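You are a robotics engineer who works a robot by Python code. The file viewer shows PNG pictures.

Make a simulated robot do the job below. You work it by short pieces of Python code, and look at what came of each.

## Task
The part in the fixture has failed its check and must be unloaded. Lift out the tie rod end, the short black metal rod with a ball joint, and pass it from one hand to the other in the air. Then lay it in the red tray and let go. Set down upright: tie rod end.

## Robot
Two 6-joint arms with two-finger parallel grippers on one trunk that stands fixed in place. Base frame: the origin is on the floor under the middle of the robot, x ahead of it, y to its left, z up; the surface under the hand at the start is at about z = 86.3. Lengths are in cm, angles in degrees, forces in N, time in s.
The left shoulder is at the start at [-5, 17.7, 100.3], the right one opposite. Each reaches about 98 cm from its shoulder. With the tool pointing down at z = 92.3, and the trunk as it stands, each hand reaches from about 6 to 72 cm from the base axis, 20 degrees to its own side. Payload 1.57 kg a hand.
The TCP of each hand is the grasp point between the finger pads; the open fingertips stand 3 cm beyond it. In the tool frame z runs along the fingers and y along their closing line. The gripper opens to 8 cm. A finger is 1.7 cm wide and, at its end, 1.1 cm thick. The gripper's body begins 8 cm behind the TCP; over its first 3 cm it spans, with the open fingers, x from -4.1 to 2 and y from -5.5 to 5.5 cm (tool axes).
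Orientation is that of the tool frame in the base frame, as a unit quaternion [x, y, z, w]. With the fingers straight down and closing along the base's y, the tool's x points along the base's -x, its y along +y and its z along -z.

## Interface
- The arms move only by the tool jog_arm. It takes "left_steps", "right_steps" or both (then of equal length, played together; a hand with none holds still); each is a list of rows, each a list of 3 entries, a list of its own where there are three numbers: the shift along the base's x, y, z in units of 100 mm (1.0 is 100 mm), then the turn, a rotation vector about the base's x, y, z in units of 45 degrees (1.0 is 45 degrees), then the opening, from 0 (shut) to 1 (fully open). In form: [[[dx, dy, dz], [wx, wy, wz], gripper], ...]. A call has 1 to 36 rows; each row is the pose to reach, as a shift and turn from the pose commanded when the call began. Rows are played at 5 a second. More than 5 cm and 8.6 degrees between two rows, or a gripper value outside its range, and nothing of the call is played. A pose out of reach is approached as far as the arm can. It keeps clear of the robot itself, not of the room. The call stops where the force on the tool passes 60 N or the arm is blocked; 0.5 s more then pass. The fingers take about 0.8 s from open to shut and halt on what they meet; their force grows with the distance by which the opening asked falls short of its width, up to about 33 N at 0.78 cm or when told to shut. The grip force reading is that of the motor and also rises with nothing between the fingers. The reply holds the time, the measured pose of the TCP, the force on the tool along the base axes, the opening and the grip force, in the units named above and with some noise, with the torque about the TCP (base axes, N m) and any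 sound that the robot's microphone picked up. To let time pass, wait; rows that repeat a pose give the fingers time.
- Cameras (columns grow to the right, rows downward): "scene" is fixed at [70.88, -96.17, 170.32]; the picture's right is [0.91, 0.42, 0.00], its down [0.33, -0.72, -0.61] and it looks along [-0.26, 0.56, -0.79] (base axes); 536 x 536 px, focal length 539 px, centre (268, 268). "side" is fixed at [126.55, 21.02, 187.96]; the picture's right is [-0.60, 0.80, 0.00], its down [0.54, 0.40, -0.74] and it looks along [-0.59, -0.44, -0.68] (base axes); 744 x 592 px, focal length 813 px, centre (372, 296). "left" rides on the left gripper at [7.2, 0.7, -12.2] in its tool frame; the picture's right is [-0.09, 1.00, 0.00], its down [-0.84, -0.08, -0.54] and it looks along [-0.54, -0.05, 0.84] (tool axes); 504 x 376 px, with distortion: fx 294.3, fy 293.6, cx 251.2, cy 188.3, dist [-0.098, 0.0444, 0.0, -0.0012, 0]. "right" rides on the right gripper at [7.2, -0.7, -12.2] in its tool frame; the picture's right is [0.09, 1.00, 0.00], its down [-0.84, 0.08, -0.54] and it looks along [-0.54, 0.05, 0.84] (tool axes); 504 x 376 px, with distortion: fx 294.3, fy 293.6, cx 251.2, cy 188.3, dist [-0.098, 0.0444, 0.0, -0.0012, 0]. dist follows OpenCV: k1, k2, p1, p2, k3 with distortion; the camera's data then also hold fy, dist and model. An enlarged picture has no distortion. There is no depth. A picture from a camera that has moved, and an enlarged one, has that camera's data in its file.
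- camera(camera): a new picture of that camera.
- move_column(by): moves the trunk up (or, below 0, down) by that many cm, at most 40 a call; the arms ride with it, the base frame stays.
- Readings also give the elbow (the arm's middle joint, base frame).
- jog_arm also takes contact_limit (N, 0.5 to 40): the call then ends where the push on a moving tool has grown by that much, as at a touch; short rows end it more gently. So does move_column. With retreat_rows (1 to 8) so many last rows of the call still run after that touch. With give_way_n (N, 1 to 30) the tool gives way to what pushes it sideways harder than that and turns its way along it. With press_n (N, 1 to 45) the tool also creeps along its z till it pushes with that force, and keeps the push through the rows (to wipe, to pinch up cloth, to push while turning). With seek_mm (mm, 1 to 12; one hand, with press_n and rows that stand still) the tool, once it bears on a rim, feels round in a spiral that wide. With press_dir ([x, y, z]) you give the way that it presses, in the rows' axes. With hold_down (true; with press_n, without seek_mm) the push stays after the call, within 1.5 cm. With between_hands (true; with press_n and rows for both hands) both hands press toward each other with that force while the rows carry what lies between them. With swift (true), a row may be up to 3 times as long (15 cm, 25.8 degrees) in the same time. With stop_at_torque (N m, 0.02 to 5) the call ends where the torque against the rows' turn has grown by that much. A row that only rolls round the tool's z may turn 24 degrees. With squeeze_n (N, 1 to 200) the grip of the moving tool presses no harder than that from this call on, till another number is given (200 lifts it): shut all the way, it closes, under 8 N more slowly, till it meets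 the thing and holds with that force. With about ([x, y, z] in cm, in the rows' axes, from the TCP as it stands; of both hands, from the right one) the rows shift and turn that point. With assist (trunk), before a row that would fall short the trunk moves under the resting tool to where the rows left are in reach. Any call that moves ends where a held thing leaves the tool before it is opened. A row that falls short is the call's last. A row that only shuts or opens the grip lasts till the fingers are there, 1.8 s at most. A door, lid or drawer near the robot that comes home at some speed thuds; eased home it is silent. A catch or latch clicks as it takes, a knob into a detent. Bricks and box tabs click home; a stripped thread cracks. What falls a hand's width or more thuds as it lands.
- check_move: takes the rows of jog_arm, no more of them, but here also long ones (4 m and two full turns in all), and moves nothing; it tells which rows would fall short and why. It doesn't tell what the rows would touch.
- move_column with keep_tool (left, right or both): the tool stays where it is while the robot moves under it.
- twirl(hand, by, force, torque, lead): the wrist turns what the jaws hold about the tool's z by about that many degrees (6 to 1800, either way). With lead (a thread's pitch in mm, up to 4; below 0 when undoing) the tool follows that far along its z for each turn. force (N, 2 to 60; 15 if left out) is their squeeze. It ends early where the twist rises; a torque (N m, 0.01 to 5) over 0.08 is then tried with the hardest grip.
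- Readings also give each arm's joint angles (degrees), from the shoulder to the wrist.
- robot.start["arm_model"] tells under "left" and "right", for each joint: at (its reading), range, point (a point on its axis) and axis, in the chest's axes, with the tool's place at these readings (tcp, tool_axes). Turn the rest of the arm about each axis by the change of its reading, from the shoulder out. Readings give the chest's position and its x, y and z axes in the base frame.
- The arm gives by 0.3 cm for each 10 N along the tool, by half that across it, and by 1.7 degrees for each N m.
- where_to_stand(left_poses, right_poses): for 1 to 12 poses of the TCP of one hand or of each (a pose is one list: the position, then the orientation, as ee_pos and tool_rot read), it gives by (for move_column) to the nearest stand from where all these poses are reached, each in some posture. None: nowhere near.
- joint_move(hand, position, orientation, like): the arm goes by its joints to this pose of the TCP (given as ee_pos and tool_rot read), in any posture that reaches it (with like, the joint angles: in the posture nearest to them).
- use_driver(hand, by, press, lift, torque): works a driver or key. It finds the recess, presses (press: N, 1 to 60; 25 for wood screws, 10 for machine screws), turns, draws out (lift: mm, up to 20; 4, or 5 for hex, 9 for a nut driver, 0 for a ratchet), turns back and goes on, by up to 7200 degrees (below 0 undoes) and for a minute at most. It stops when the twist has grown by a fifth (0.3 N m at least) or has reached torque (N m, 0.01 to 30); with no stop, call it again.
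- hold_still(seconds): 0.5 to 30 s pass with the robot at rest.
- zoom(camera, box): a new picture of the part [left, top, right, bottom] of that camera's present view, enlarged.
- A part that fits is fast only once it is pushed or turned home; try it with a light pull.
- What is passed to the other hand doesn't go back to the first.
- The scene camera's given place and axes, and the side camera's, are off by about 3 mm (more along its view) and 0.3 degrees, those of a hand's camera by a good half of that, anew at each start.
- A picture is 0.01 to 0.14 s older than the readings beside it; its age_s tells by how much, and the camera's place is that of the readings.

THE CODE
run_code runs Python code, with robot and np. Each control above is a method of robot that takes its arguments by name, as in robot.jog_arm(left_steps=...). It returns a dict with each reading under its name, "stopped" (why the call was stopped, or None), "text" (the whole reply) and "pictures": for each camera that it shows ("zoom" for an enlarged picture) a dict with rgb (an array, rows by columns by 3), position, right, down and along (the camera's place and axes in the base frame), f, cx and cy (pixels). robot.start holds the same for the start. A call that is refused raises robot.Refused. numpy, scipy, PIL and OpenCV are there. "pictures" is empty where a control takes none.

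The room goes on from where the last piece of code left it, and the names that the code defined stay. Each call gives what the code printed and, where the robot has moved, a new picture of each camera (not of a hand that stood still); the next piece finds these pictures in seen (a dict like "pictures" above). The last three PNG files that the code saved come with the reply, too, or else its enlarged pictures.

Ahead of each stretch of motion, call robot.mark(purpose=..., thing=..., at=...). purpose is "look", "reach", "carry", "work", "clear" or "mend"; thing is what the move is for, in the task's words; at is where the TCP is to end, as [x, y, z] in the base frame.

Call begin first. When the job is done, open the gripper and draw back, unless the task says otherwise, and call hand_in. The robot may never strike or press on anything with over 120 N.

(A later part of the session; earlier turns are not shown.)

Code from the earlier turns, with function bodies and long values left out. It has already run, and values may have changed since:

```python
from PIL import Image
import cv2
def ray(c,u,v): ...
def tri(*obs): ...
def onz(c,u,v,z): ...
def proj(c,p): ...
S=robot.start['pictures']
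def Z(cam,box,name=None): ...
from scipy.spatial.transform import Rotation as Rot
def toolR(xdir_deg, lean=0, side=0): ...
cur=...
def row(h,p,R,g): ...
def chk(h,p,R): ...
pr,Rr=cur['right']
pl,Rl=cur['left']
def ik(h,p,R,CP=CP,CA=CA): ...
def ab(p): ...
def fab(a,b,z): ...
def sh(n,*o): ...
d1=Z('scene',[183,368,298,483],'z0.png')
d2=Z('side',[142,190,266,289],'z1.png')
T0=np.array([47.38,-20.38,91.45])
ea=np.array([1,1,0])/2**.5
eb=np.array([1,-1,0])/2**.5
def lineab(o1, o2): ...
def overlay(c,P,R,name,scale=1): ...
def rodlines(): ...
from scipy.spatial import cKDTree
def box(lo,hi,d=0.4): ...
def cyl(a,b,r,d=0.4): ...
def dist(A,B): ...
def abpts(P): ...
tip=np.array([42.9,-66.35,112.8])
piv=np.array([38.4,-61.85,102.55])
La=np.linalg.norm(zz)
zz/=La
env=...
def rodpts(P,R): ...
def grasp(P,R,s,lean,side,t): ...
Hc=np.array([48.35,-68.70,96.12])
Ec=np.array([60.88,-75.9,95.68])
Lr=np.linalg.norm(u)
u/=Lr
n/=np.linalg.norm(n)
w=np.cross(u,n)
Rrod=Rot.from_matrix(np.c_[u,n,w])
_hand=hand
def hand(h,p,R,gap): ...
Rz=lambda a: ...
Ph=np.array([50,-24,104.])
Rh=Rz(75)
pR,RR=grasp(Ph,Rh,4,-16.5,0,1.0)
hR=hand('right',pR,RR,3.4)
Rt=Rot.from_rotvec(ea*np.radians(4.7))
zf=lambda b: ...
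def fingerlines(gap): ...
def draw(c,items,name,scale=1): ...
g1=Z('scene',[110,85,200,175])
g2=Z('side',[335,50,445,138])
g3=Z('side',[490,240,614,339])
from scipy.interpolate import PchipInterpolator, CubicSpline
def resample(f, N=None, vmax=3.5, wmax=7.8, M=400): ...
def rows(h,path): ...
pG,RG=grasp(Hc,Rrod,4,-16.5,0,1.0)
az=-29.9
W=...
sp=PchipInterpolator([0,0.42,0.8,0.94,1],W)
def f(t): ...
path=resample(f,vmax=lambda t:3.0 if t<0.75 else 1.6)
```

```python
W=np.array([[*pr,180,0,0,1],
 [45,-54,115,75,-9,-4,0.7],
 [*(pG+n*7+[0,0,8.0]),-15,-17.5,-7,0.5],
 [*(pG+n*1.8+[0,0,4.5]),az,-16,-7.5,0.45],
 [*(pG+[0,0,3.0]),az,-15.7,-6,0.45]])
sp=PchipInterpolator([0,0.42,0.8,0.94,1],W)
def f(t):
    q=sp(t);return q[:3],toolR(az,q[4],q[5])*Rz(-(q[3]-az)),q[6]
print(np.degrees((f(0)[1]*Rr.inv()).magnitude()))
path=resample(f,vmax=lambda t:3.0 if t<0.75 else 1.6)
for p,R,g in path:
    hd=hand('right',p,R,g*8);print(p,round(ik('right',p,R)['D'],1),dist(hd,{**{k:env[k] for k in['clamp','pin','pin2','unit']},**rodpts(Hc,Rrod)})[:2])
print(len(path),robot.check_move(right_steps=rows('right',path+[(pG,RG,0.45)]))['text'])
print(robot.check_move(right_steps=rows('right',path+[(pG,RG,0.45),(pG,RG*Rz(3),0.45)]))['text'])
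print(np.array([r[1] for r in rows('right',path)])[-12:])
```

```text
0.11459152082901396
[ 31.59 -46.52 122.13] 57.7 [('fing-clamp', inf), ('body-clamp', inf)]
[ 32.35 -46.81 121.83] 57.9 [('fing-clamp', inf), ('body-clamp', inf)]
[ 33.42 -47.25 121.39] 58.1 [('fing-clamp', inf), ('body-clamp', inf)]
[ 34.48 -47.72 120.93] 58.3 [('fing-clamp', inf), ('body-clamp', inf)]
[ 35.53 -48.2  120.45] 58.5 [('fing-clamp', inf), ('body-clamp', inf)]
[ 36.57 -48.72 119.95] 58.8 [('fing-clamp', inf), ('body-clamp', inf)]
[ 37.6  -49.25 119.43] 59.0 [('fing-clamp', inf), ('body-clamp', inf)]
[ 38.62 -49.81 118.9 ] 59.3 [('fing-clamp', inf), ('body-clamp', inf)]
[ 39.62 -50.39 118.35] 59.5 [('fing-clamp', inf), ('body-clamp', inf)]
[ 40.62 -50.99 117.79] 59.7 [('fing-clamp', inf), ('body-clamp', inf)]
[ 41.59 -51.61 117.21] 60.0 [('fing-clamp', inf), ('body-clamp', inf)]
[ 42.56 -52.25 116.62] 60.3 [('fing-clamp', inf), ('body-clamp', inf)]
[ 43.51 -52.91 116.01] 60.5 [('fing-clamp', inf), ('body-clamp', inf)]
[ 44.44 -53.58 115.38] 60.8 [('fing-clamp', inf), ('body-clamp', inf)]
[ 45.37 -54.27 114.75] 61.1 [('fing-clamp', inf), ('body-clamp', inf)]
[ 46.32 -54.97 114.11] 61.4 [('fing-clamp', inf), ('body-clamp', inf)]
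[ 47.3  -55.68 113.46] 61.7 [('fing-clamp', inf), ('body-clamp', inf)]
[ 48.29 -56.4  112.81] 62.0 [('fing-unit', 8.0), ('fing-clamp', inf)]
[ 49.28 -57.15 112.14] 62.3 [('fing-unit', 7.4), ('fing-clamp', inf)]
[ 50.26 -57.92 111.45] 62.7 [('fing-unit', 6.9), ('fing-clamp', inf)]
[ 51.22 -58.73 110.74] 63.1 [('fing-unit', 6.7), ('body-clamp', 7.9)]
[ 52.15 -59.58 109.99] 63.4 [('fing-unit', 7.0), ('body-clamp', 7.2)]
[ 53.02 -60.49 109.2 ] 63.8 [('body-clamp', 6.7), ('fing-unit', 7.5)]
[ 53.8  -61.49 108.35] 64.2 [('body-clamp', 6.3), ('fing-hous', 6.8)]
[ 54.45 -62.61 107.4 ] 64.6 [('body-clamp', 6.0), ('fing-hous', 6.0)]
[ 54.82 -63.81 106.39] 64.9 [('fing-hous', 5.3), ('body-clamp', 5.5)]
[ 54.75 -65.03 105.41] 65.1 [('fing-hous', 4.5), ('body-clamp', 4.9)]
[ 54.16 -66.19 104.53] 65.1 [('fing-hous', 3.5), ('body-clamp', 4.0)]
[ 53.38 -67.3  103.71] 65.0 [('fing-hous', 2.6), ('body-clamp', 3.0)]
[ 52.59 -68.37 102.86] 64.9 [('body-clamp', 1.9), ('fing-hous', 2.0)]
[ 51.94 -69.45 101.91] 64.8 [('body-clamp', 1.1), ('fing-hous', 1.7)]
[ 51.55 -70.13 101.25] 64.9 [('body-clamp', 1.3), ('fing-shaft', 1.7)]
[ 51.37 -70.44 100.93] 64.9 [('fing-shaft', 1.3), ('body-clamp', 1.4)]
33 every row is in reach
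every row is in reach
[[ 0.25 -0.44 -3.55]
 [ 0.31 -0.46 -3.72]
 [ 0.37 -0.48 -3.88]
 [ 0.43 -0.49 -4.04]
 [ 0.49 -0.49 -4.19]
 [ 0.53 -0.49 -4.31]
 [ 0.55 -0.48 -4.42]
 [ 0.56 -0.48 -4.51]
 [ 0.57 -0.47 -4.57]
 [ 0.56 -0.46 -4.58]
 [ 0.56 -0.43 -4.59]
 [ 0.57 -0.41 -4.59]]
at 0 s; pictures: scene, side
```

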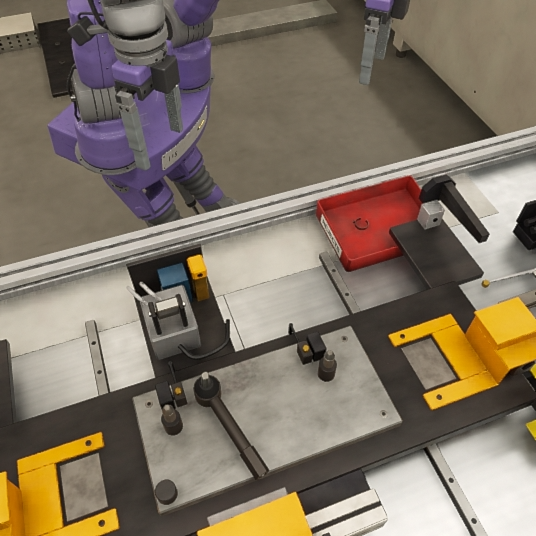

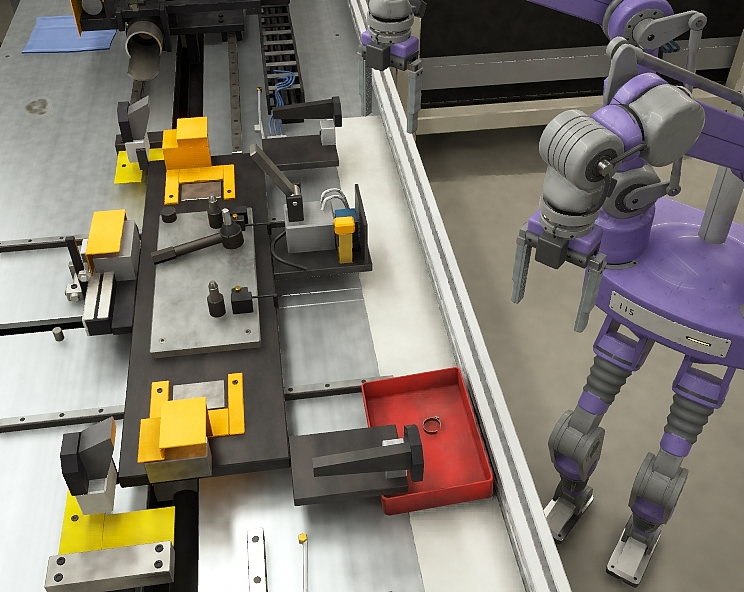

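```python
def go(right=None,left=None,**kw):
    a={}
    if right is not None:a['right_steps']=rows('right',right)
    if left is not None:a['left_steps']=rows('left',left)
    r=robot.jog_arm(**a,**kw);print(r['text'])
    for h,pth in (('right',right),('left',left)):
        if pth is not None:
            m=(np.array(r[h+'_ee_pos']),Rot.from_quat(r[h+'_tool_rot']))
            print(h,'err',m[0]-pth[-1][0],np.degrees((m[1]*pth[-1][1].inv()).as_rotvec()))
            cur[h]=m if r['stopped'] else (np.array(pth[-1][0]),pth[-1][1])
    return r
path=resample(lambda t:f(t*0.89),vmax=lambda t:3.0 if t<0.8 else 1.8)
print(len(path),path[-1][0])
robot.mark(purpose='reach',thing='tie rod end',at=[float(v) for v in pG])
r=go(right=path)
h1=Z('right',[130,60,380,300]);draw(h1,[(rodlines(),Hc,Rrod)],'z0.png',2)
h2=Z('side',[150,60,360,280],'z1.png')
h3=Z('scene',[110,220,370,480],'z2.png')
```

```text
30 [ 53.36 -67.32 103.69]
t: 6.5
left_ee_pos: [51.05, -6.38, 117.31]
left_tool_rot: [0.0, 1.0, -0.001, 0.0]
left_contact_force: [-0.4, -0.5, 0.2]
left_wrist_torque: [-0.03, 0.02, -0.01]
left_finger_gap: 8.01
left_finger_force: 0.0
left_joint angles: [-25.5, 35.0, 0.0, 55.5, -3.3, 83.1, 25.7]
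left_elbow: [16.36, 9.41, 125.78]
right_ee_pos: [53.3, -67.27, 103.75]
right_tool_rot: [0.962, -0.223, 0.122, 0.101]
right_contact_force: [1.0, 0.0, 0.5]
right_wrist_torque: [-0.02, 0.0, 0.0]
right_finger_gap: 3.82
right_finger_force: 0.0
right_joint angles: [41.2, 51.7, 0.0, 71.6, 1.1, 66.4, 165.7]
right_elbow: [17.78, -35.67, 118.47]
right joints allow a turn about the tool's z of: [0.0, -330.0]
trunk travel left (down, up): [-28.4, 4.3]
chest position: [-7.8, -0.05, 100.74]
chest axes: [[0.9912, 0.0, -0.1327], [0.0, 1.0, 0.0], [0.1327, 0.0, 0.9912]]
right err [-0.06  0.05  0.06] [ 0.04 -0.24  0.  ]
at 6 s; pictures: scene, right, side, z0.png, z1.png, z2.png
```

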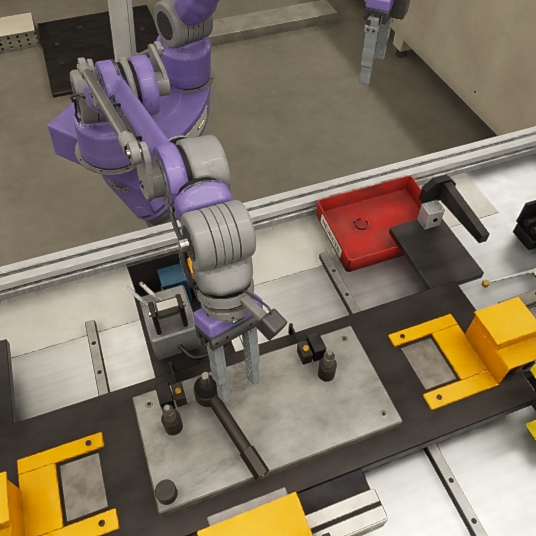

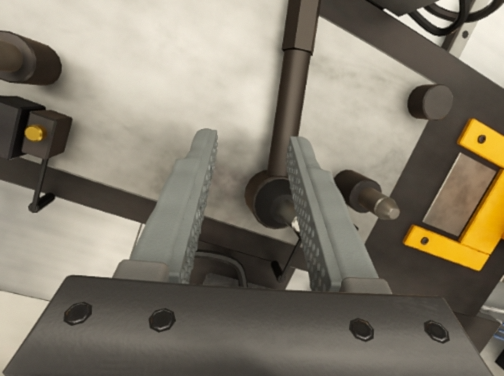

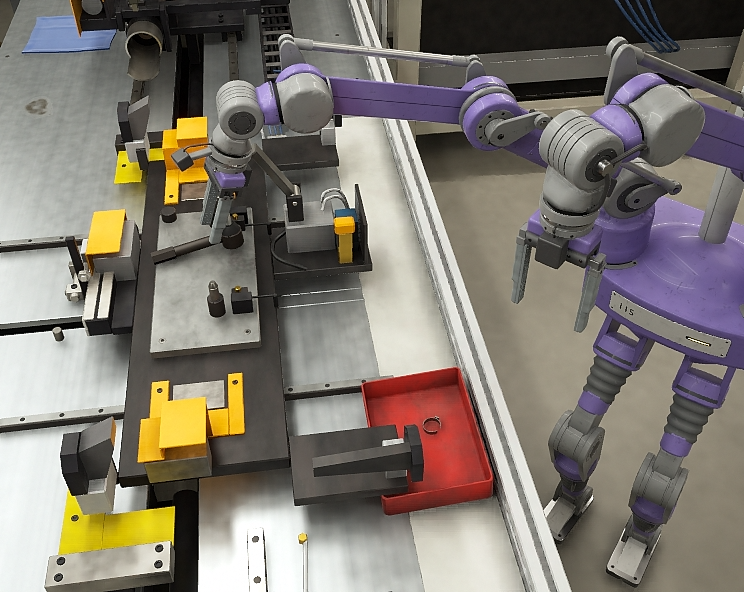

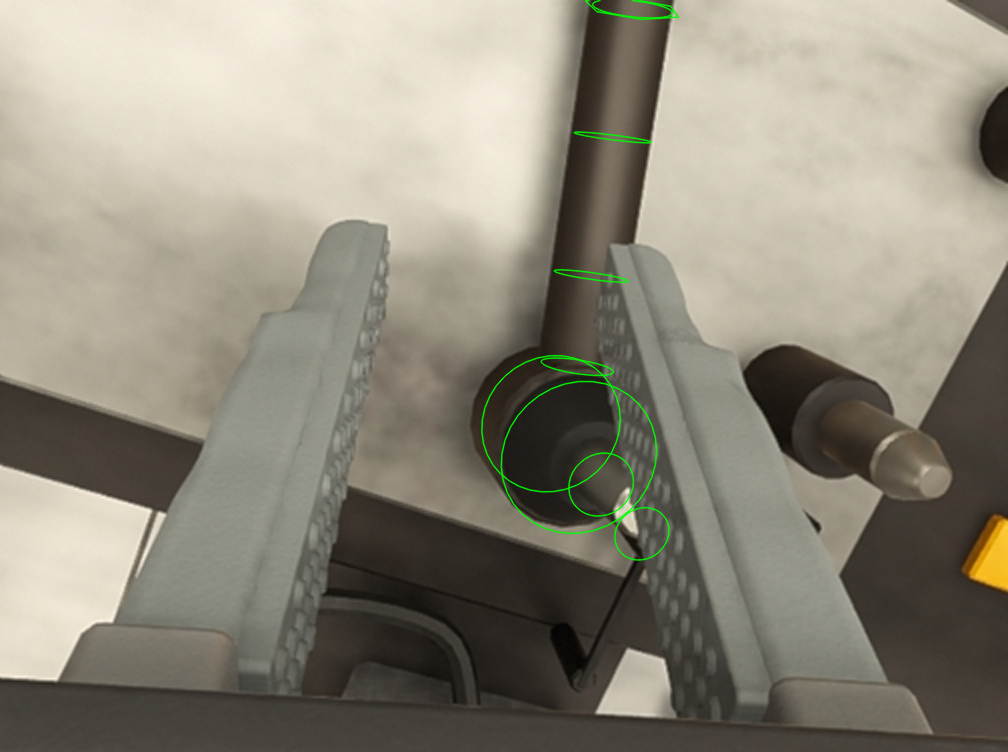

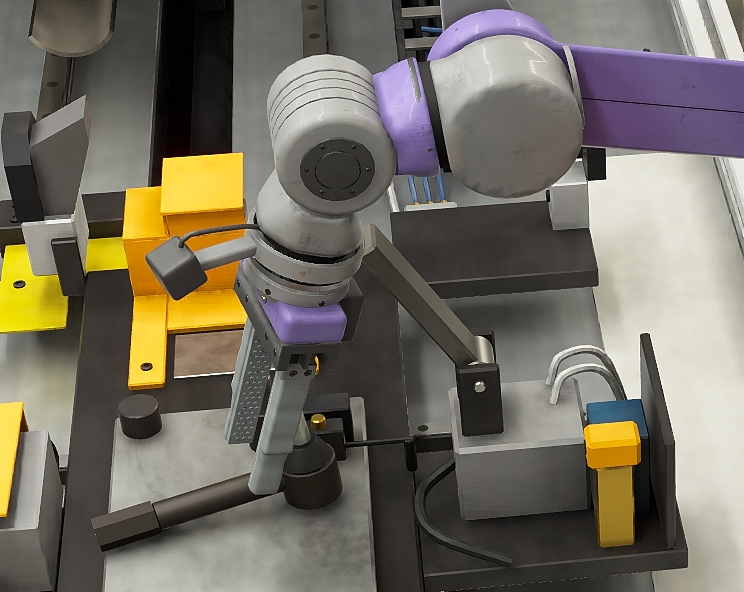

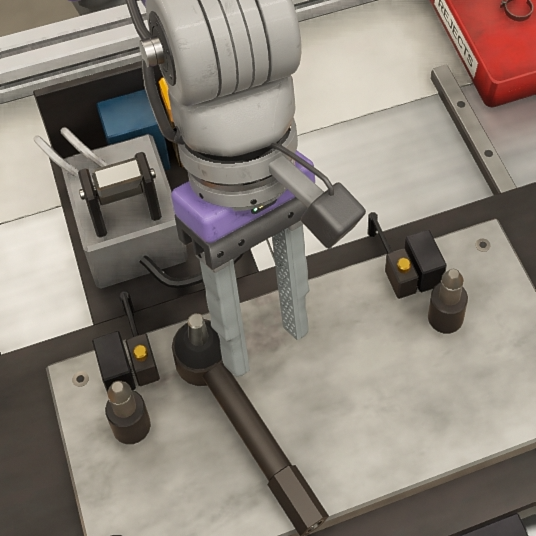

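```python
def meas(r,h): return np.array(r[h+'_ee_pos']),Rot.from_quat(r[h+'_tool_rot'])
pm,Rm=meas(r,'right')
g1=Z('scene',[185,335,275,425]);g2=Z('side',[160,175,284,274]);g3=Z('right',[180,20,420,250])
for g,nm,sc in ((g1,'z0.png',2),(g2,'z1.png',1),(g3,'z2.png',2)): draw(g,[(fingerlines(3.82),pm,Rm),(rodlines(),Hc,Rrod)],nm,sc)
```

```text
at 6 s; pictures: z0.png, z1.png, z2.png
```

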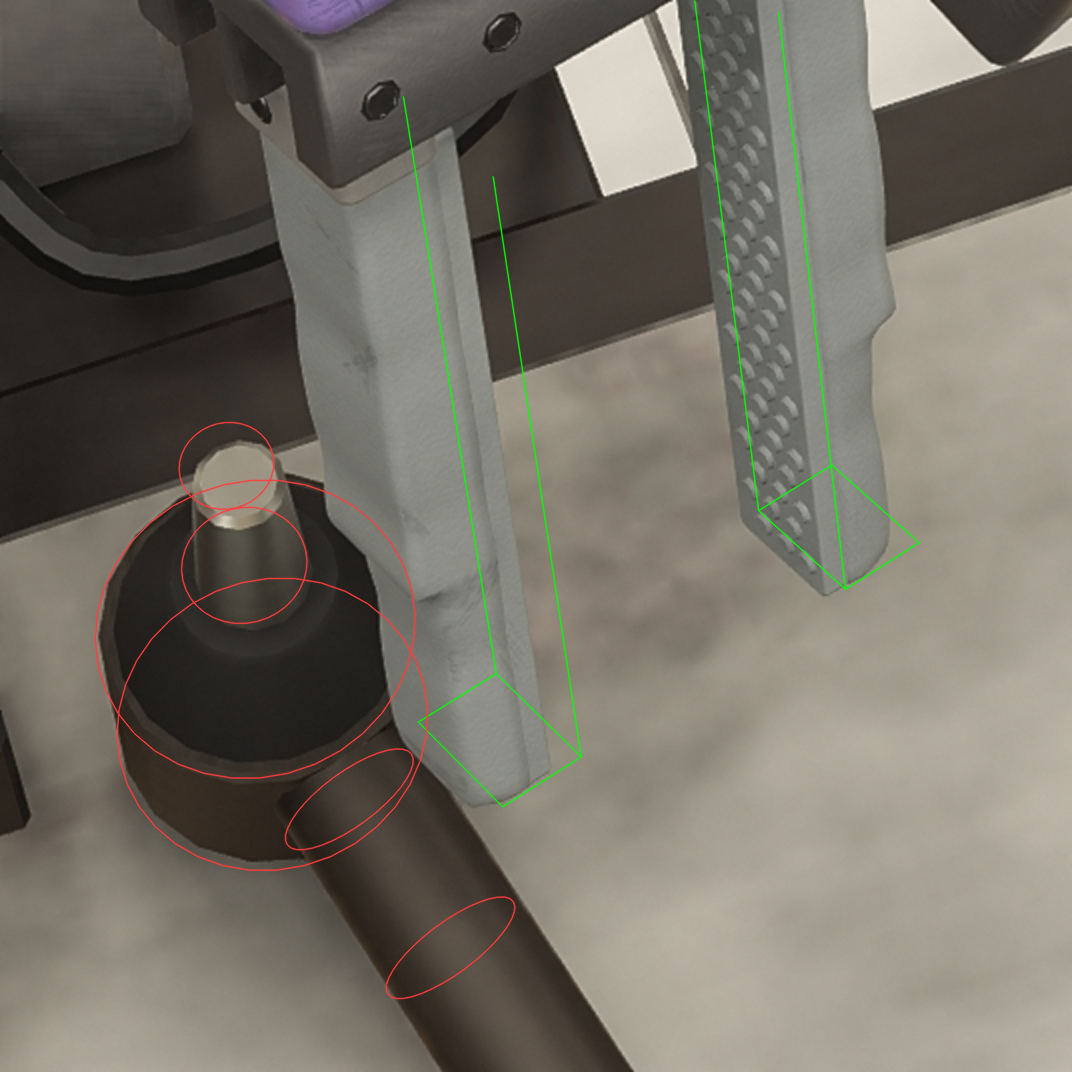

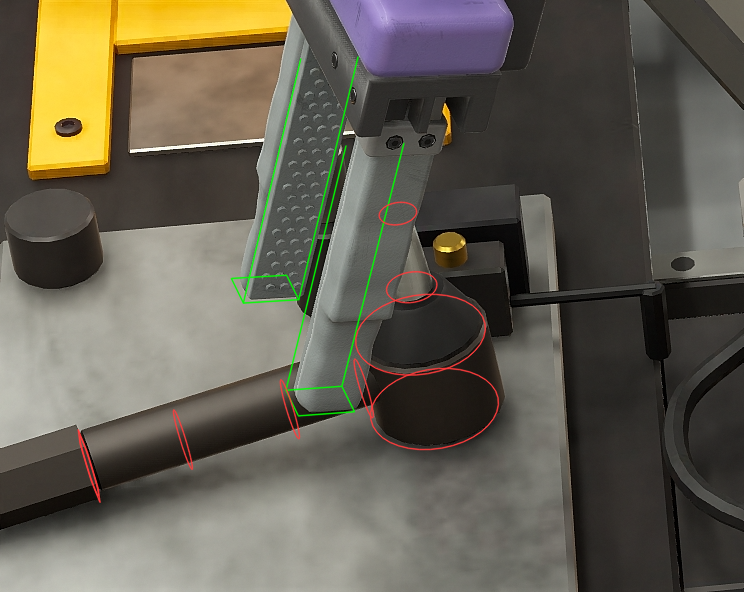

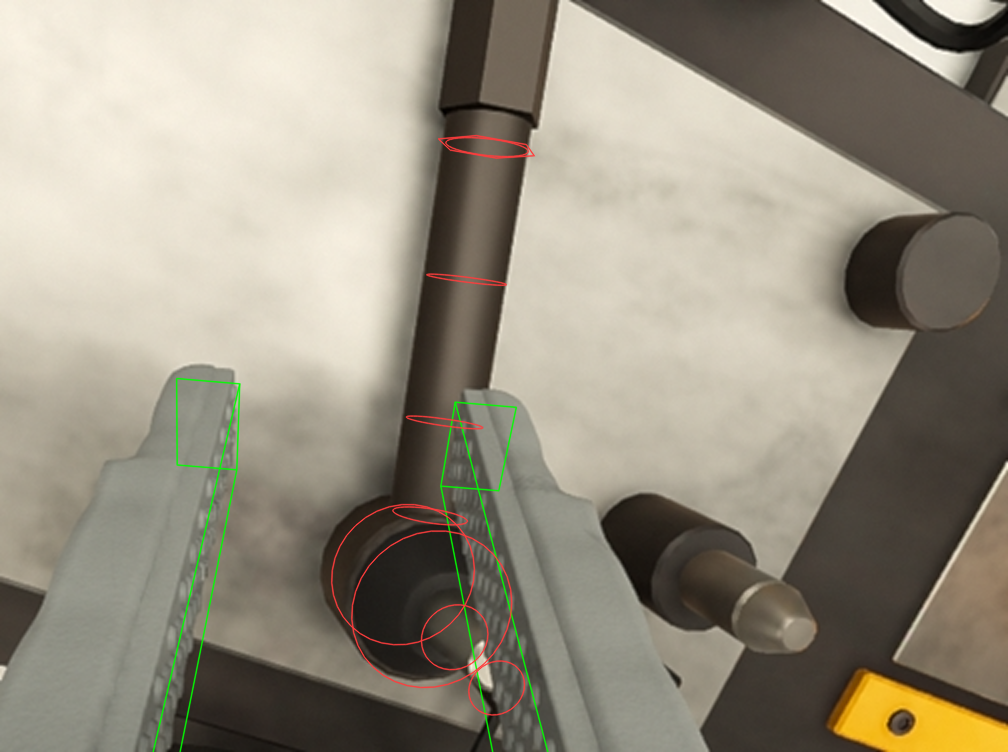

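```python
dl=np.array([0.27,0.04,0.2]);Hc2=Hc+dl
for k in ['clamp','pin','pin2','unit']: env[k]=env[k]+dl
pG,RG=grasp(Hc2,Rrod,3.95,-16.5,0,1.03);print(pG,ik('right',pG,RG)['D'])
q0=sp(0.89)
W2=np.array([q0,
 [*(pG+n*1.7+[0,0,4.2]),az,-15.8,-7.5,0.46],
 [*(pG+[0,0,2.6]),az,-15.6,-5.2,0.45],
 [*pG,az,-14.75,0,0.42]])
sp2=PchipInterpolator([0,0.3,0.62,1],W2)
def f2(t):
    q=sp2(t);return q[:3],toolR(az,q[4],q[5])*Rz(-(q[3]-az)),q[6]
path=resample(f2,vmax=1.1)
ok=True
for p,R,g in path:
    hd=hand('right',p,R,g*8);D=ik('right',p,R)['D'];dd=dist(hd,{**{k:env[k] for k in['clamp','pin']},**rodpts(Hc2,Rrod)})[:3];print(p,round(D,1),dd)
    ok&=D<65.4 and dd[0][1]>0.4
c=robot.check_move(right_steps=rows('right',path));print(c['text'])
if ok and c['text'].startswith('every'):
    robot.mark(purpose='reach',thing='tie rod end',at=[float(v) for v in pG])
    r=go(right=path,contact_limit=8)
    if not r['stopped']:
        r=go(right=[(*cur['right'],0)])
        pm,Rm=meas(r,'right')
        g1=Z('scene',[170,350,300,480]);g2=Z('side',[142,175,282,287]);g3=Z('right',[130,20,380,260])
        for g,nm,sc in ((g1,'z0.png',1),(g2,'z1.png',1),(g3,'z2.png',2)): draw(g,[(fingerlines(1.8),pm,Rm)],nm,sc)
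```

```text
[ 51.61 -70.38  98.1 ] 64.94477290937716
[ 53.21 -67.58 103.48] 65.0 [('fing-hous', 2.2), ('body-clamp', 2.5), ('fing-shaft', 3.6)]
[ 52.92 -68.09 103.05] 65.0 [('fing-hous', 1.9), ('body-clamp', 2.1), ('fing-shaft', 3.1)]
[ 52.51 -68.8  102.4 ] 65.0 [('body-clamp', 1.5), ('fing-hous', 1.7), ('fing-shaft', 2.4)]
[ 52.1  -69.53 101.79] 65.0 [('body-clamp', 1.1), ('fing-hous', 1.6), ('fing-shaft', 2.1)]
[ 51.7  -70.23 101.13] 65.1 [('body-clamp', 1.4), ('fing-shaft', 1.4), ('fing-hous', 1.8)]
[ 51.61 -70.38 100.14] 65.0 [('fing-shaft', 0.8), ('body-clamp', 1.2), ('fing-hous', 1.5)]
[ 51.61 -70.38  99.09] 64.9 [('fing-shaft', 0.7), ('body-clamp', 1.0), ('fing-hous', 1.3)]
[ 51.61 -70.38  98.42] 64.9 [('fing-shaft', 0.8), ('fing-hous', 1.1), ('body-clamp', 1.2)]
[ 51.61 -70.38  98.1 ] 64.9 [('fing-shaft', 0.8), ('fing-hous', 1.1), ('body-clamp', 1.2)]
every row is in reach
t: 9.9
left_ee_pos: [51.04, -6.39, 117.31]
left_tool_rot: [0.0, 1.0, -0.001, 0.0]
left_contact_force: [0.2, 0.5, 0.6]
left_wrist_torque: [0.0, 0.02, 0.0]
left_finger_gap: 8.01
left_finger_force: 0.1
left_joint angles: [-25.5, 34.9, 0.0, 55.5, -3.3, 83.1, 25.7]
left_elbow: [16.36, 9.41, 125.78]
right_ee_pos: [51.56, -70.5, 98.09]
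right_tool_rot: [0.958, -0.257, 0.123, 0.034]
right_contact_force: [0.3, 0.1, 0.4]
right_wrist_torque: [-0.03, 0.02, 0.03]
right_finger_gap: 3.52
right_finger_force: 0.0
right_joint angles: [45.6, 57.6, 0.0, 76.5, 9.5, 70.7, 163.4]
right_elbow: [17.8, -38.27, 116.06]
right joints allow a turn about the tool's z of: [10.0, -330.0]
trunk travel left (down, up): [-28.4, 4.3]
chest position: [-7.8, -0.06, 100.74]
chest axes: [[0.9912, 0.0, -0.1327], [0.0, 1.0, 0.0001], [0.1327, -0.0001, 0.9912]]
right err [-0.05 -0.12 -0.01] [-0.05  0.13 -0.15]
t: 10.7
left_ee_pos: [51.05, -6.37, 117.31]
left_tool_rot: [0.0, 1.0, -0.001, 0.0]
left_contact_force: [-0.6, -0.2, 0.9]
left_mean force: [-0.22, 0.06, -0.35]
left_wrist_torque: [0.0, -0.03, 0.01]
left_finger_gap: 8.01
left_finger_force: 0.0
left_joint angles: [-25.5, 34.9, 0.0, 55.5, -3.3, 83.1, 25.7]
left_elbow: [16.36, 9.41, 125.78]
right_ee_pos: [51.58, -70.47, 98.1]
right_tool_rot: [0.958, -0.257, 0.123, 0.034]
right_contact_force: [0.3, 0.5, -0.2]
right_mean force: [0.58, 0.27, 0.23]
right_wrist_torque: [-0.01, 0.02, -0.02]
right_finger_gap: 1.83
right_finger_force: 32.8
right_joint angles: [45.6, 57.6, 0.0, 76.5, 9.5, 70.6, 163.4]
right_elbow: [17.8, -38.27, 116.06]
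right joints allow a turn about the tool's z of: [10.0, -330.0]
trunk travel left (down, up): [-28.4, 4.3]
chest position: [-7.8, -0.05, 100.74]
chest axes: [[0.9912, 0.0, -0.1327], [0.0, 1.0, 0.0], [0.1327, 0.0, 0.9912]]
right err [-0.03 -0.09 -0.  ] [-0.05  0.13 -0.15]
at 11 s; pictures: scene, right, side, z0.png, z1.png, z2.png
```

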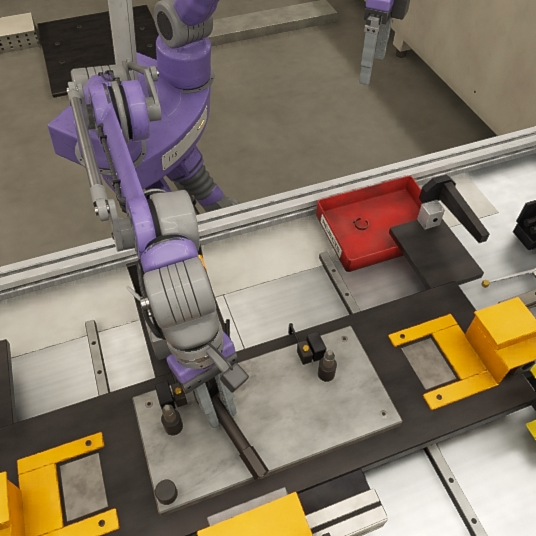

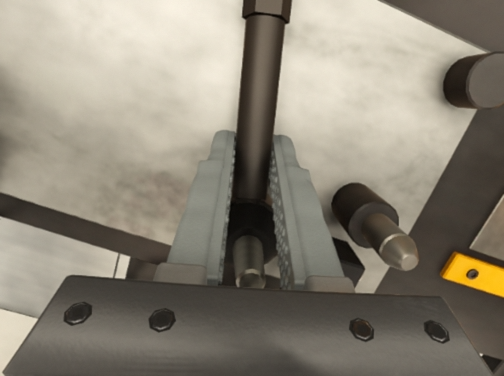

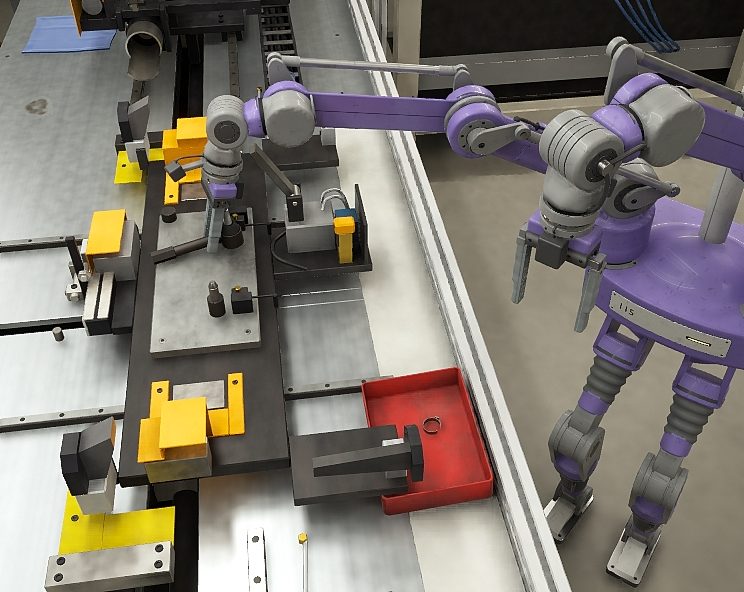

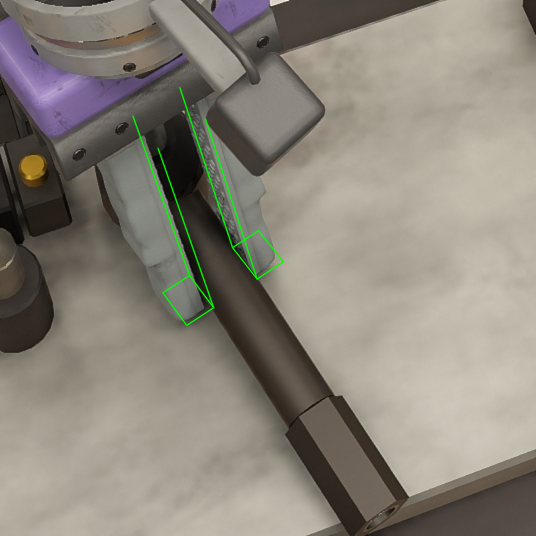

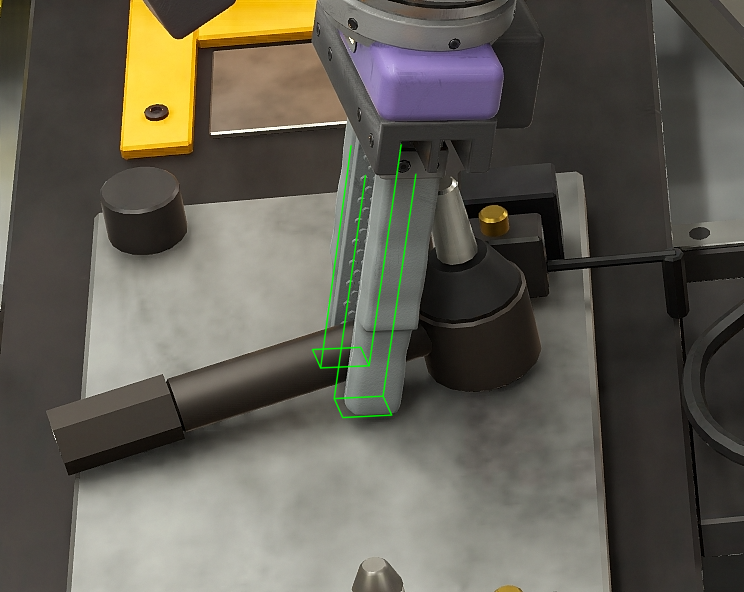

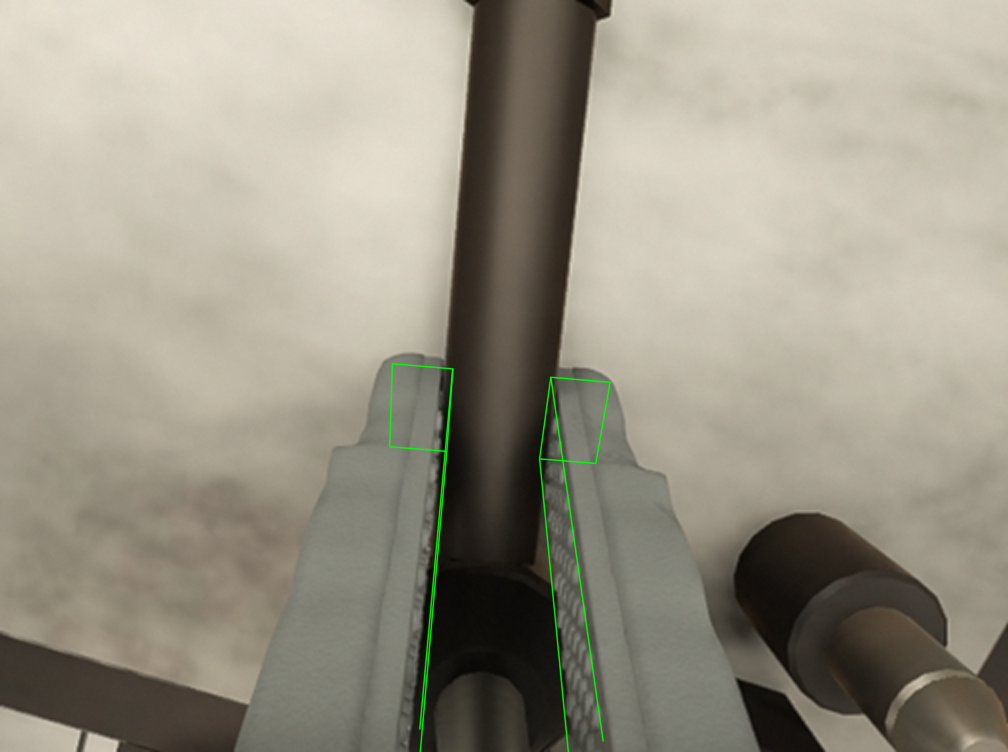

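```python
relR=Rm.inv()*Rrod;relP=Rm.inv().apply(Hc2-pm);relP[1]=0;print(relP)
def rod_of(p,R): return p+R.apply(relP),R*relR
Ph=np.array([52.5,-27,104.]);Rh=Rz(77)
RRh=Rh*relR.inv();pRh=Ph-RRh.apply(relP)
W3=np.array([[*pG,az,-14.75,0],
 [*(pG+n*0.3+[0,0,2.6]),az,-15.6,-5.2],
 [*(pG+n*2.4+[0,0,4.8]),az+1.5,-16.2,-7],
 [*(pG+n*7.5-u*1.5+[0,0,8.6]),az+13,-17,-5],
 [54.5,-48,108.3,az+58,-17,-2],
 [*pRh,77,-16.5,0]])
sp3=PchipInterpolator([0,0.05,0.11,0.24,0.58,1],W3)
def f3(t):
    q=sp3(t);return q[:3],toolR(*q[3:6]),0
pathR=resample(f3,vmax=lambda t:np.interp(t,[0,0.1,0.3,1],[1.4,1.6,3,3]),wmax=7.5)
sL,leanL,sideL,tL=7.2,29,-4,1.05
pL,RL=grasp(Ph,Rh,sL,leanL,sideL,tL);preL=pL-RL.apply([0,0,4.5])
N=len(pathR)
def fl(t):
    e=t*t*(3-2*t)
    return pl+(preL-pl)*e,toolR(77,leanL*e,sideL*e)*Rz(-103*(1-e)),1+(0.45-1)*e
pathL=[fl((i+1)/N) for i in range(N)]
ok=True
for (p,R,g),(p2,R2,g2_) in zip(pathR,pathL):
    hd=hand('right',p,R,1.8);hl=hand('left',p2,R2,g2_*8);rp=rodpts(*rod_of(p,R))
    D=ik('right',p,R)['D'];D2=ik('left',p2,R2)['D'];e4={k:env[k] for k in['clamp','pin','pin2','unit','blk']}
    a_=dist(hd,e4)[0];b_=dist(rp,e4)[0];c_=dist(hl,{**hd,**rp})[0]
    print(p,round(D,1),round(D2,1),a_,b_,c_,round(min(v[:,2].min() for v in rp.values()),1))
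    ok&=max(D,D2)<65.45 and min(a_[1],b_[1],c_[1])>0.8
c=robot.check_move(right_steps=rows('right',pathR),left_steps=rows('left',pathL));print(N,c['text'],ok)
if ok and c['text'].startswith('every'):
    robot.mark(purpose='carry',thing='tie rod end',at=[float(v) for v in pRh])
    r=go(right=pathR,left=pathL)
    pm,Rm=meas(r,'right');pml,Rml=meas(r,'left')
    P_,R_=rod_of(pm,Rm)
    cs=proj(S['scene'],P_+R_.apply([6,0,2]));cd=proj(S['side'],P_+R_.apply([6,0,2]))
    g1=Z('scene',[cs[0]-70,cs[1]-70,cs[0]+70,cs[1]+70]);g2=Z('side',[cd[0]-90,cd[1]-72,cd[0]+90,cd[1]+72]);g3=Z('left',[100,0,400,300])
    for g,nm,sc in ((g1,'z0.png',2),(g2,'z1.png',1),(g3,'z2.png',2)): draw(g,[(fingerlines(1.8),pm,Rm),(rodlines(),P_,R_),(fingerlines(3.6),pml,Rml)],nm,sc)
```

```text
[-3.81  0.    0.84]
[ 51.61 -70.37  98.58] 64.9 64.8 ('body-clamp', 1.1) ('hous-pin', 3.2) ('fing-fing', inf) 95.2
[ 51.65 -70.3   99.54] 64.9 64.8 ('body-clamp', 1.1) ('hous-pin', 3.2) ('fing-fing', inf) 96.1
[ 51.8  -70.05 100.94] 65.0 64.7 ('body-clamp', 1.4) ('hous-pin', 3.3) ('fing-fing', inf) 97.4
[ 52.32 -69.23 102.04] 65.0 64.7 ('body-clamp', 1.1) ('hous-pin', 4.2) ('fing-fing', inf) 98.5
[ 52.85 -68.17 103.03] 65.0 64.6 ('body-clamp', 1.8) ('hous-pin', 5.5) ('fing-fing', inf) 99.4
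[ 53.27 -66.96 104.21] 64.9 64.5 ('body-clamp', 2.5) ('hous-clamp', 6.3) ('fing-fing', inf) 100.6
[ 53.67 -65.51 105.49] 64.8 64.4 ('body-clamp', 3.3) ('hous-clamp', 6.2) ('fing-fing', inf) 101.9
[ 54.   -63.61 106.61] 64.5 64.3 ('body-clamp', 4.3) ('hous-unit', 5.5) ('fing-fing', inf) 103.0
[ 54.16 -61.11 107.15] 63.7 64.2 ('body-clamp', 5.4) ('shaft-pin2', 4.2) ('fing-fing', inf) 103.6
[ 54.28 -58.72 107.55] 63.0 64.0 ('body-clamp', 6.7) ('shaft-pin2', 3.1) ('fing-fing', inf) 104.0
[ 54.37 -56.47 107.84] 62.4 63.9 ('fing-pin2', 6.9) ('shaft-pin2', 3.4) ('fing-fing', inf) 104.3
[ 54.43 -54.23 108.06] 61.9 63.7 ('fing-pin2', 7.0) ('hous-unit', 4.7) ('fing-fing', inf) 104.5
[ 54.47 -51.89 108.21] 61.4 63.5 ('fing-pin2', 7.8) ('hous-unit', 5.6) ('fing-fing', inf) 104.7
[ 54.5  -49.35 108.29] 60.9 63.4 ('fing-clamp', inf) ('hous-unit', 7.0) ('fing-fing', inf) 104.8
[ 54.49 -46.5  108.29] 60.3 63.2 ('fing-clamp', inf) ('hous-clamp', inf) ('fing-fing', inf) 104.8
[ 54.44 -43.61 108.2 ] 59.6 63.1 ('fing-clamp', inf) ('hous-clamp', inf) ('fing-fing', inf) 104.7
[ 54.35 -40.72 108.04] 59.0 62.9 ('fing-clamp', inf) ('hous-clamp', inf) ('fing-fing', inf) 104.6
[ 54.22 -37.84 107.81] 58.4 62.8 ('fing-clamp', inf) ('hous-clamp', inf) ('fing-fing', inf) 104.4
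[ 54.07 -34.96 107.52] 57.7 62.7 ('fing-clamp', inf) ('hous-clamp', inf) ('fing-shaft', 7.8) 104.1
[ 53.89 -32.09 107.17] 57.2 62.6 ('fing-clamp', inf) ('hous-clamp', inf) ('fing-shaft', 4.1) 103.8
[ 53.7  -29.23 106.78] 56.6 62.6 ('fing-clamp', inf) ('hous-clamp', inf) ('fing-shaft', 1.6) 103.4
[ 53.49 -26.38 106.34] 56.0 62.5 ('fing-clamp', inf) ('hous-clamp', inf) ('fing-shaft', 1.3) 102.9
[ 53.34 -24.53 106.03] 55.7 62.5 ('fing-clamp', inf) ('hous-clamp', inf) ('fing-shaft', 1.8) 102.6
[ 53.27 -23.68 105.88] 55.6 62.5 ('fing-clamp', inf) ('hous-clamp', inf) ('body-cam', 1.9) 102.5
24 every row is in reach True
t: 16.0
left_ee_pos: [54.53, -16.9, 109.61]
left_tool_rot: [0.763, 0.594, -0.176, 0.184]
left_contact_force: [0.1, 0.1, 0.1]
left_wrist_torque: [0.03, 0.03, 0.01]
left_finger_gap: 3.79
left_finger_force: 0.0
left_joint angles: [-22.9, 36.8, 0.0, 74.0, 26.0, 75.4, -86.7]
left_elbow: [17.54, 9.66, 124.99]
right_ee_pos: [53.26, -23.72, 105.9]
right_tool_rot: [0.776, 0.615, 0.111, -0.088]
right_contact_force: [-0.1, 0.4, -3.1]
right_wrist_torque: [0.0, -0.02, 0.02]
right_finger_gap: 1.83
right_finger_force: 32.7
right_joint angles: [12.9, 21.4, 0.0, 86.1, 18.2, 82.9, 88.1]
right_elbow: [11.52, -20.31, 130.14]
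left joints allow a turn about the tool's z of: [80.0, -250.0]
right joints allow a turn about the tool's z of: [80.0, -260.0]
trunk travel left (down, up): [-28.4, 4.3]
chest position: [-7.78, -0.06, 100.74]
chest axes: [[0.9911, 0.0, -0.1329], [0.0, 1.0, 0.0001], [0.1329, -0.0001, 0.9911]]
right err [-0.01 -0.04  0.02] [-0.21  0.05 -0.2 ]
left err [ 0.09 -0.05 -0.02] [-0.26 -0.05 -0.14]
at 16 s; pictures: scene, right, left, side, z0.png, z1.png, z2.png
```

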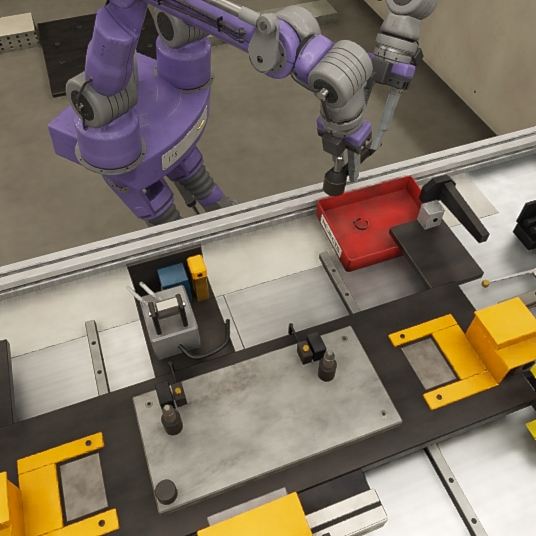

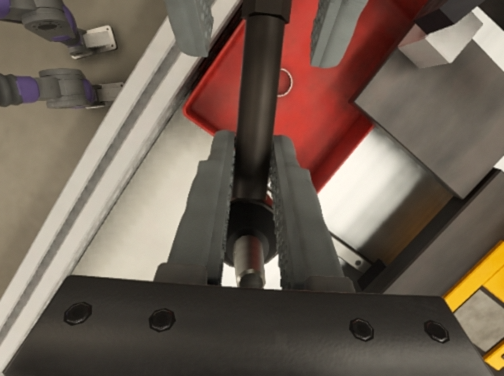

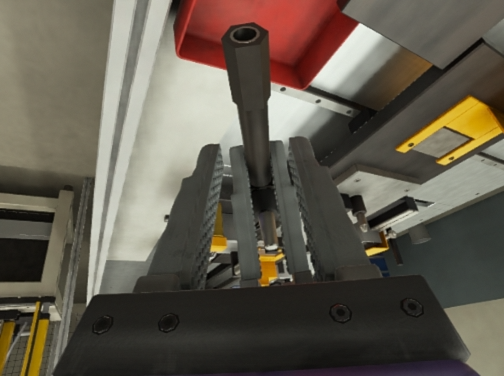

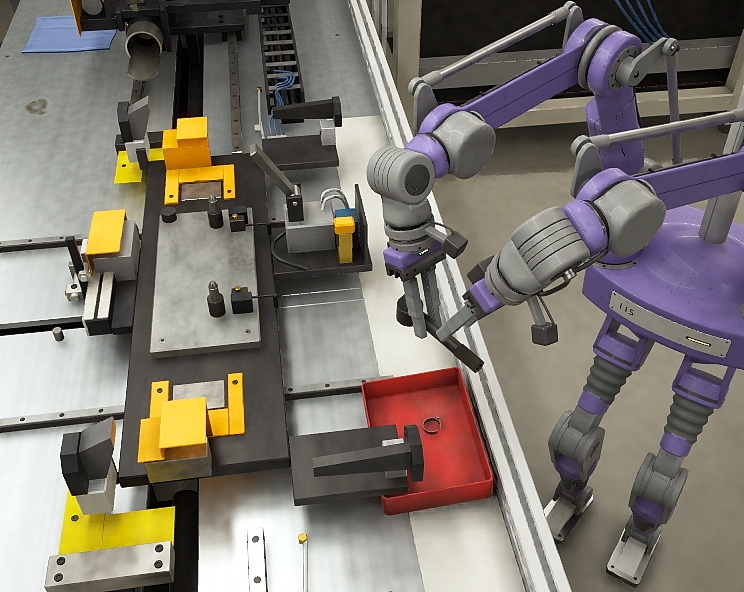

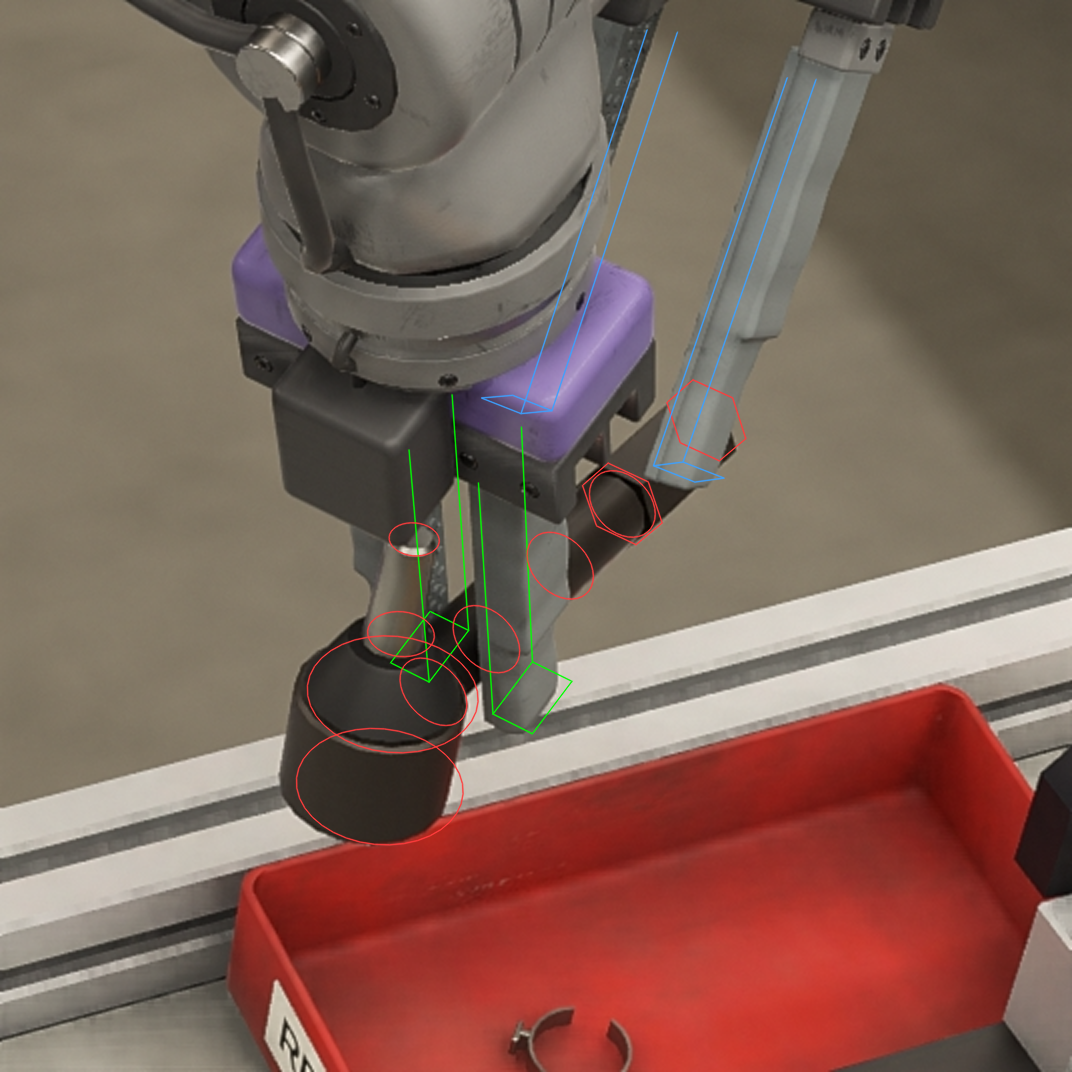

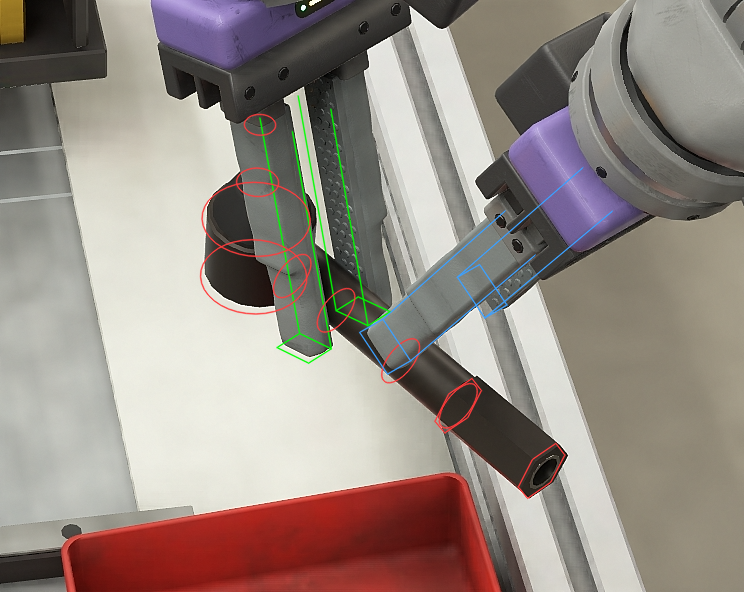

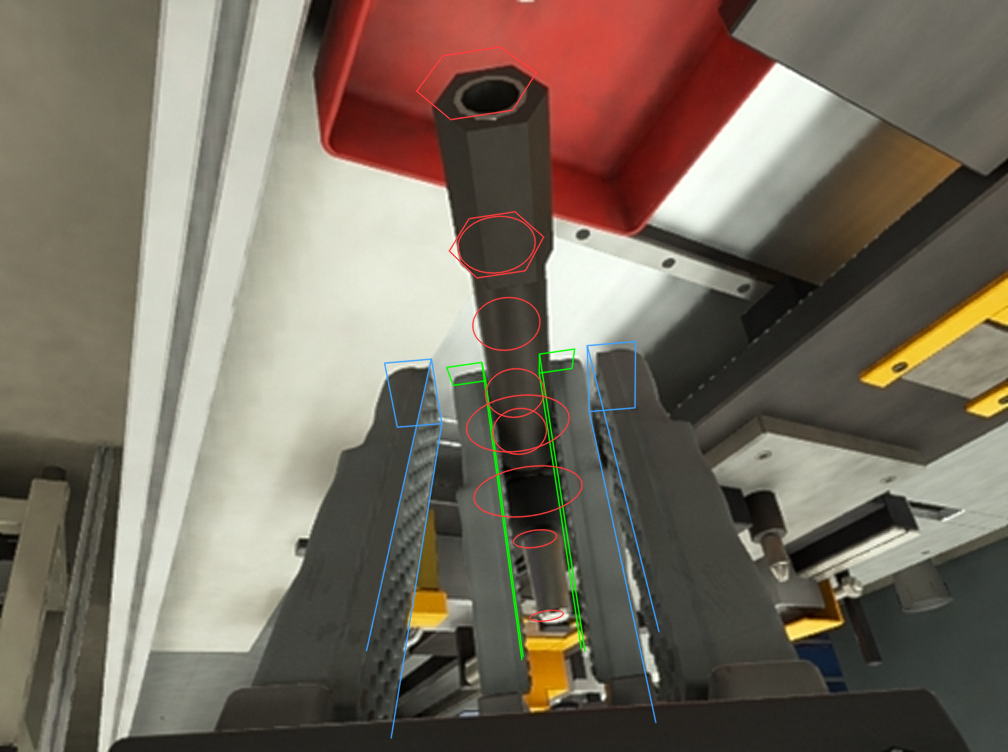

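```python
pL,RL=grasp(P_+[0.03,0,0.05],Rh,7.15,leanL,sideL,1.05)
p0=cur['left'][0]
path=[(p0+(pL-p0)*e,RL,0.45) for e in (0.15,0.45,0.75,0.93,1)]
robot.mark(purpose='reach',thing='tie rod end',at=[float(v) for v in pL])
r=go(left=path,contact_limit=5)
if not r['stopped']:
    r=go(left=[(*cur['left'],0)])
pm,Rm=meas(r,'right');pml,Rml=meas(r,'left')
P_,R_=rod_of(pm,Rm)
g2=Z('side',[cd[0]-90,cd[1]-72,cd[0]+90,cd[1]+72],'z0.png');g3=Z('left',[100,0,400,300],'z1.png');g1=Z('right',[100,0,400,300],'z2.png')
```

```text
t: 18.3
left_ee_pos: [54.27, -19.04, 105.69]
left_tool_rot: [0.763, 0.594, -0.176, 0.183]
left_contact_force: [-0.2, 0.8, -0.3]
left_wrist_torque: [0.0, 0.03, -0.03]
left_finger_gap: 3.79
left_finger_force: 0.0
left_joint angles: [-24.7, 37.5, 0.0, 80.6, 25.5, 74.7, -85.0]
left_elbow: [17.46, 8.89, 124.69]
right_ee_pos: [53.29, -23.71, 105.88]
right_tool_rot: [0.776, 0.615, 0.111, -0.088]
right_contact_force: [-0.5, 0.8, -3.7]
right_wrist_torque: [0.04, 0.0, 0.01]
right_finger_gap: 1.83
right_finger_force: 32.8
right_joint angles: [12.9, 21.5, 0.0, 86.2, 18.2, 82.9, 88.1]
right_elbow: [11.3, -20.62, 130.27]
left joints allow a turn about the tool's z of: [80.0, -250.0]
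trunk travel left (down, up): [-28.4, 4.3]
chest position: [-7.8, -0.06, 100.74]
chest axes: [[0.9911, 0.0, -0.1328], [0.0, 1.0, 0.0001], [0.1328, -0.0001, 0.9911]]
left err [ 0.06  0.09 -0.08] [-0.17  0.01 -0.16]
t: 19.1
left_ee_pos: [54.3, -19.13, 105.74]
left_tool_rot: [0.763, 0.594, -0.176, 0.183]
left_contact_force: [0.5, -0.5, -0.2]
left_mean force: [0.33, -0.09, -0.06]
left_wrist_torque: [-0.01, -0.04, 0.02]
left_finger_gap: 1.84
left_finger_force: 32.5
left_joint angles: [-24.7, 37.6, 0.0, 80.5, 25.5, 74.7, -85.0]
left_elbow: [17.6, 9.08, 124.59]
right_ee_pos: [53.28, -23.71, 105.87]
right_tool_rot: [0.776, 0.615, 0.11, -0.089]
right_contact_force: [-1.3, 0.0, -3.1]
right_mean force: [-0.08, -0.02, -3.48]
right_wrist_torque: [-0.02, 0.05, 0.01]
right_finger_gap: 1.83
right_finger_force: 33.0
right_joint angles: [12.9, 21.5, 0.0, 86.2, 18.2, 83.0, 88.1]
right_elbow: [11.3, -20.62, 130.27]
left joints allow a turn about the tool's z of: [80.0, -250.0]
trunk travel left (down, up): [-28.4, 4.3]
chest position: [-7.78, -0.06, 100.74]
chest axes: [[0.9911, 0.0, -0.1329], [0.0, 1.0, 0.0001], [0.1329, -0.0001, 0.9911]]
left err [ 0.09  0.   -0.03] [-0.17  0.01 -0.16]
at 19 s; pictures: scene, left, side, z0.png, z1.png, z2.png
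```

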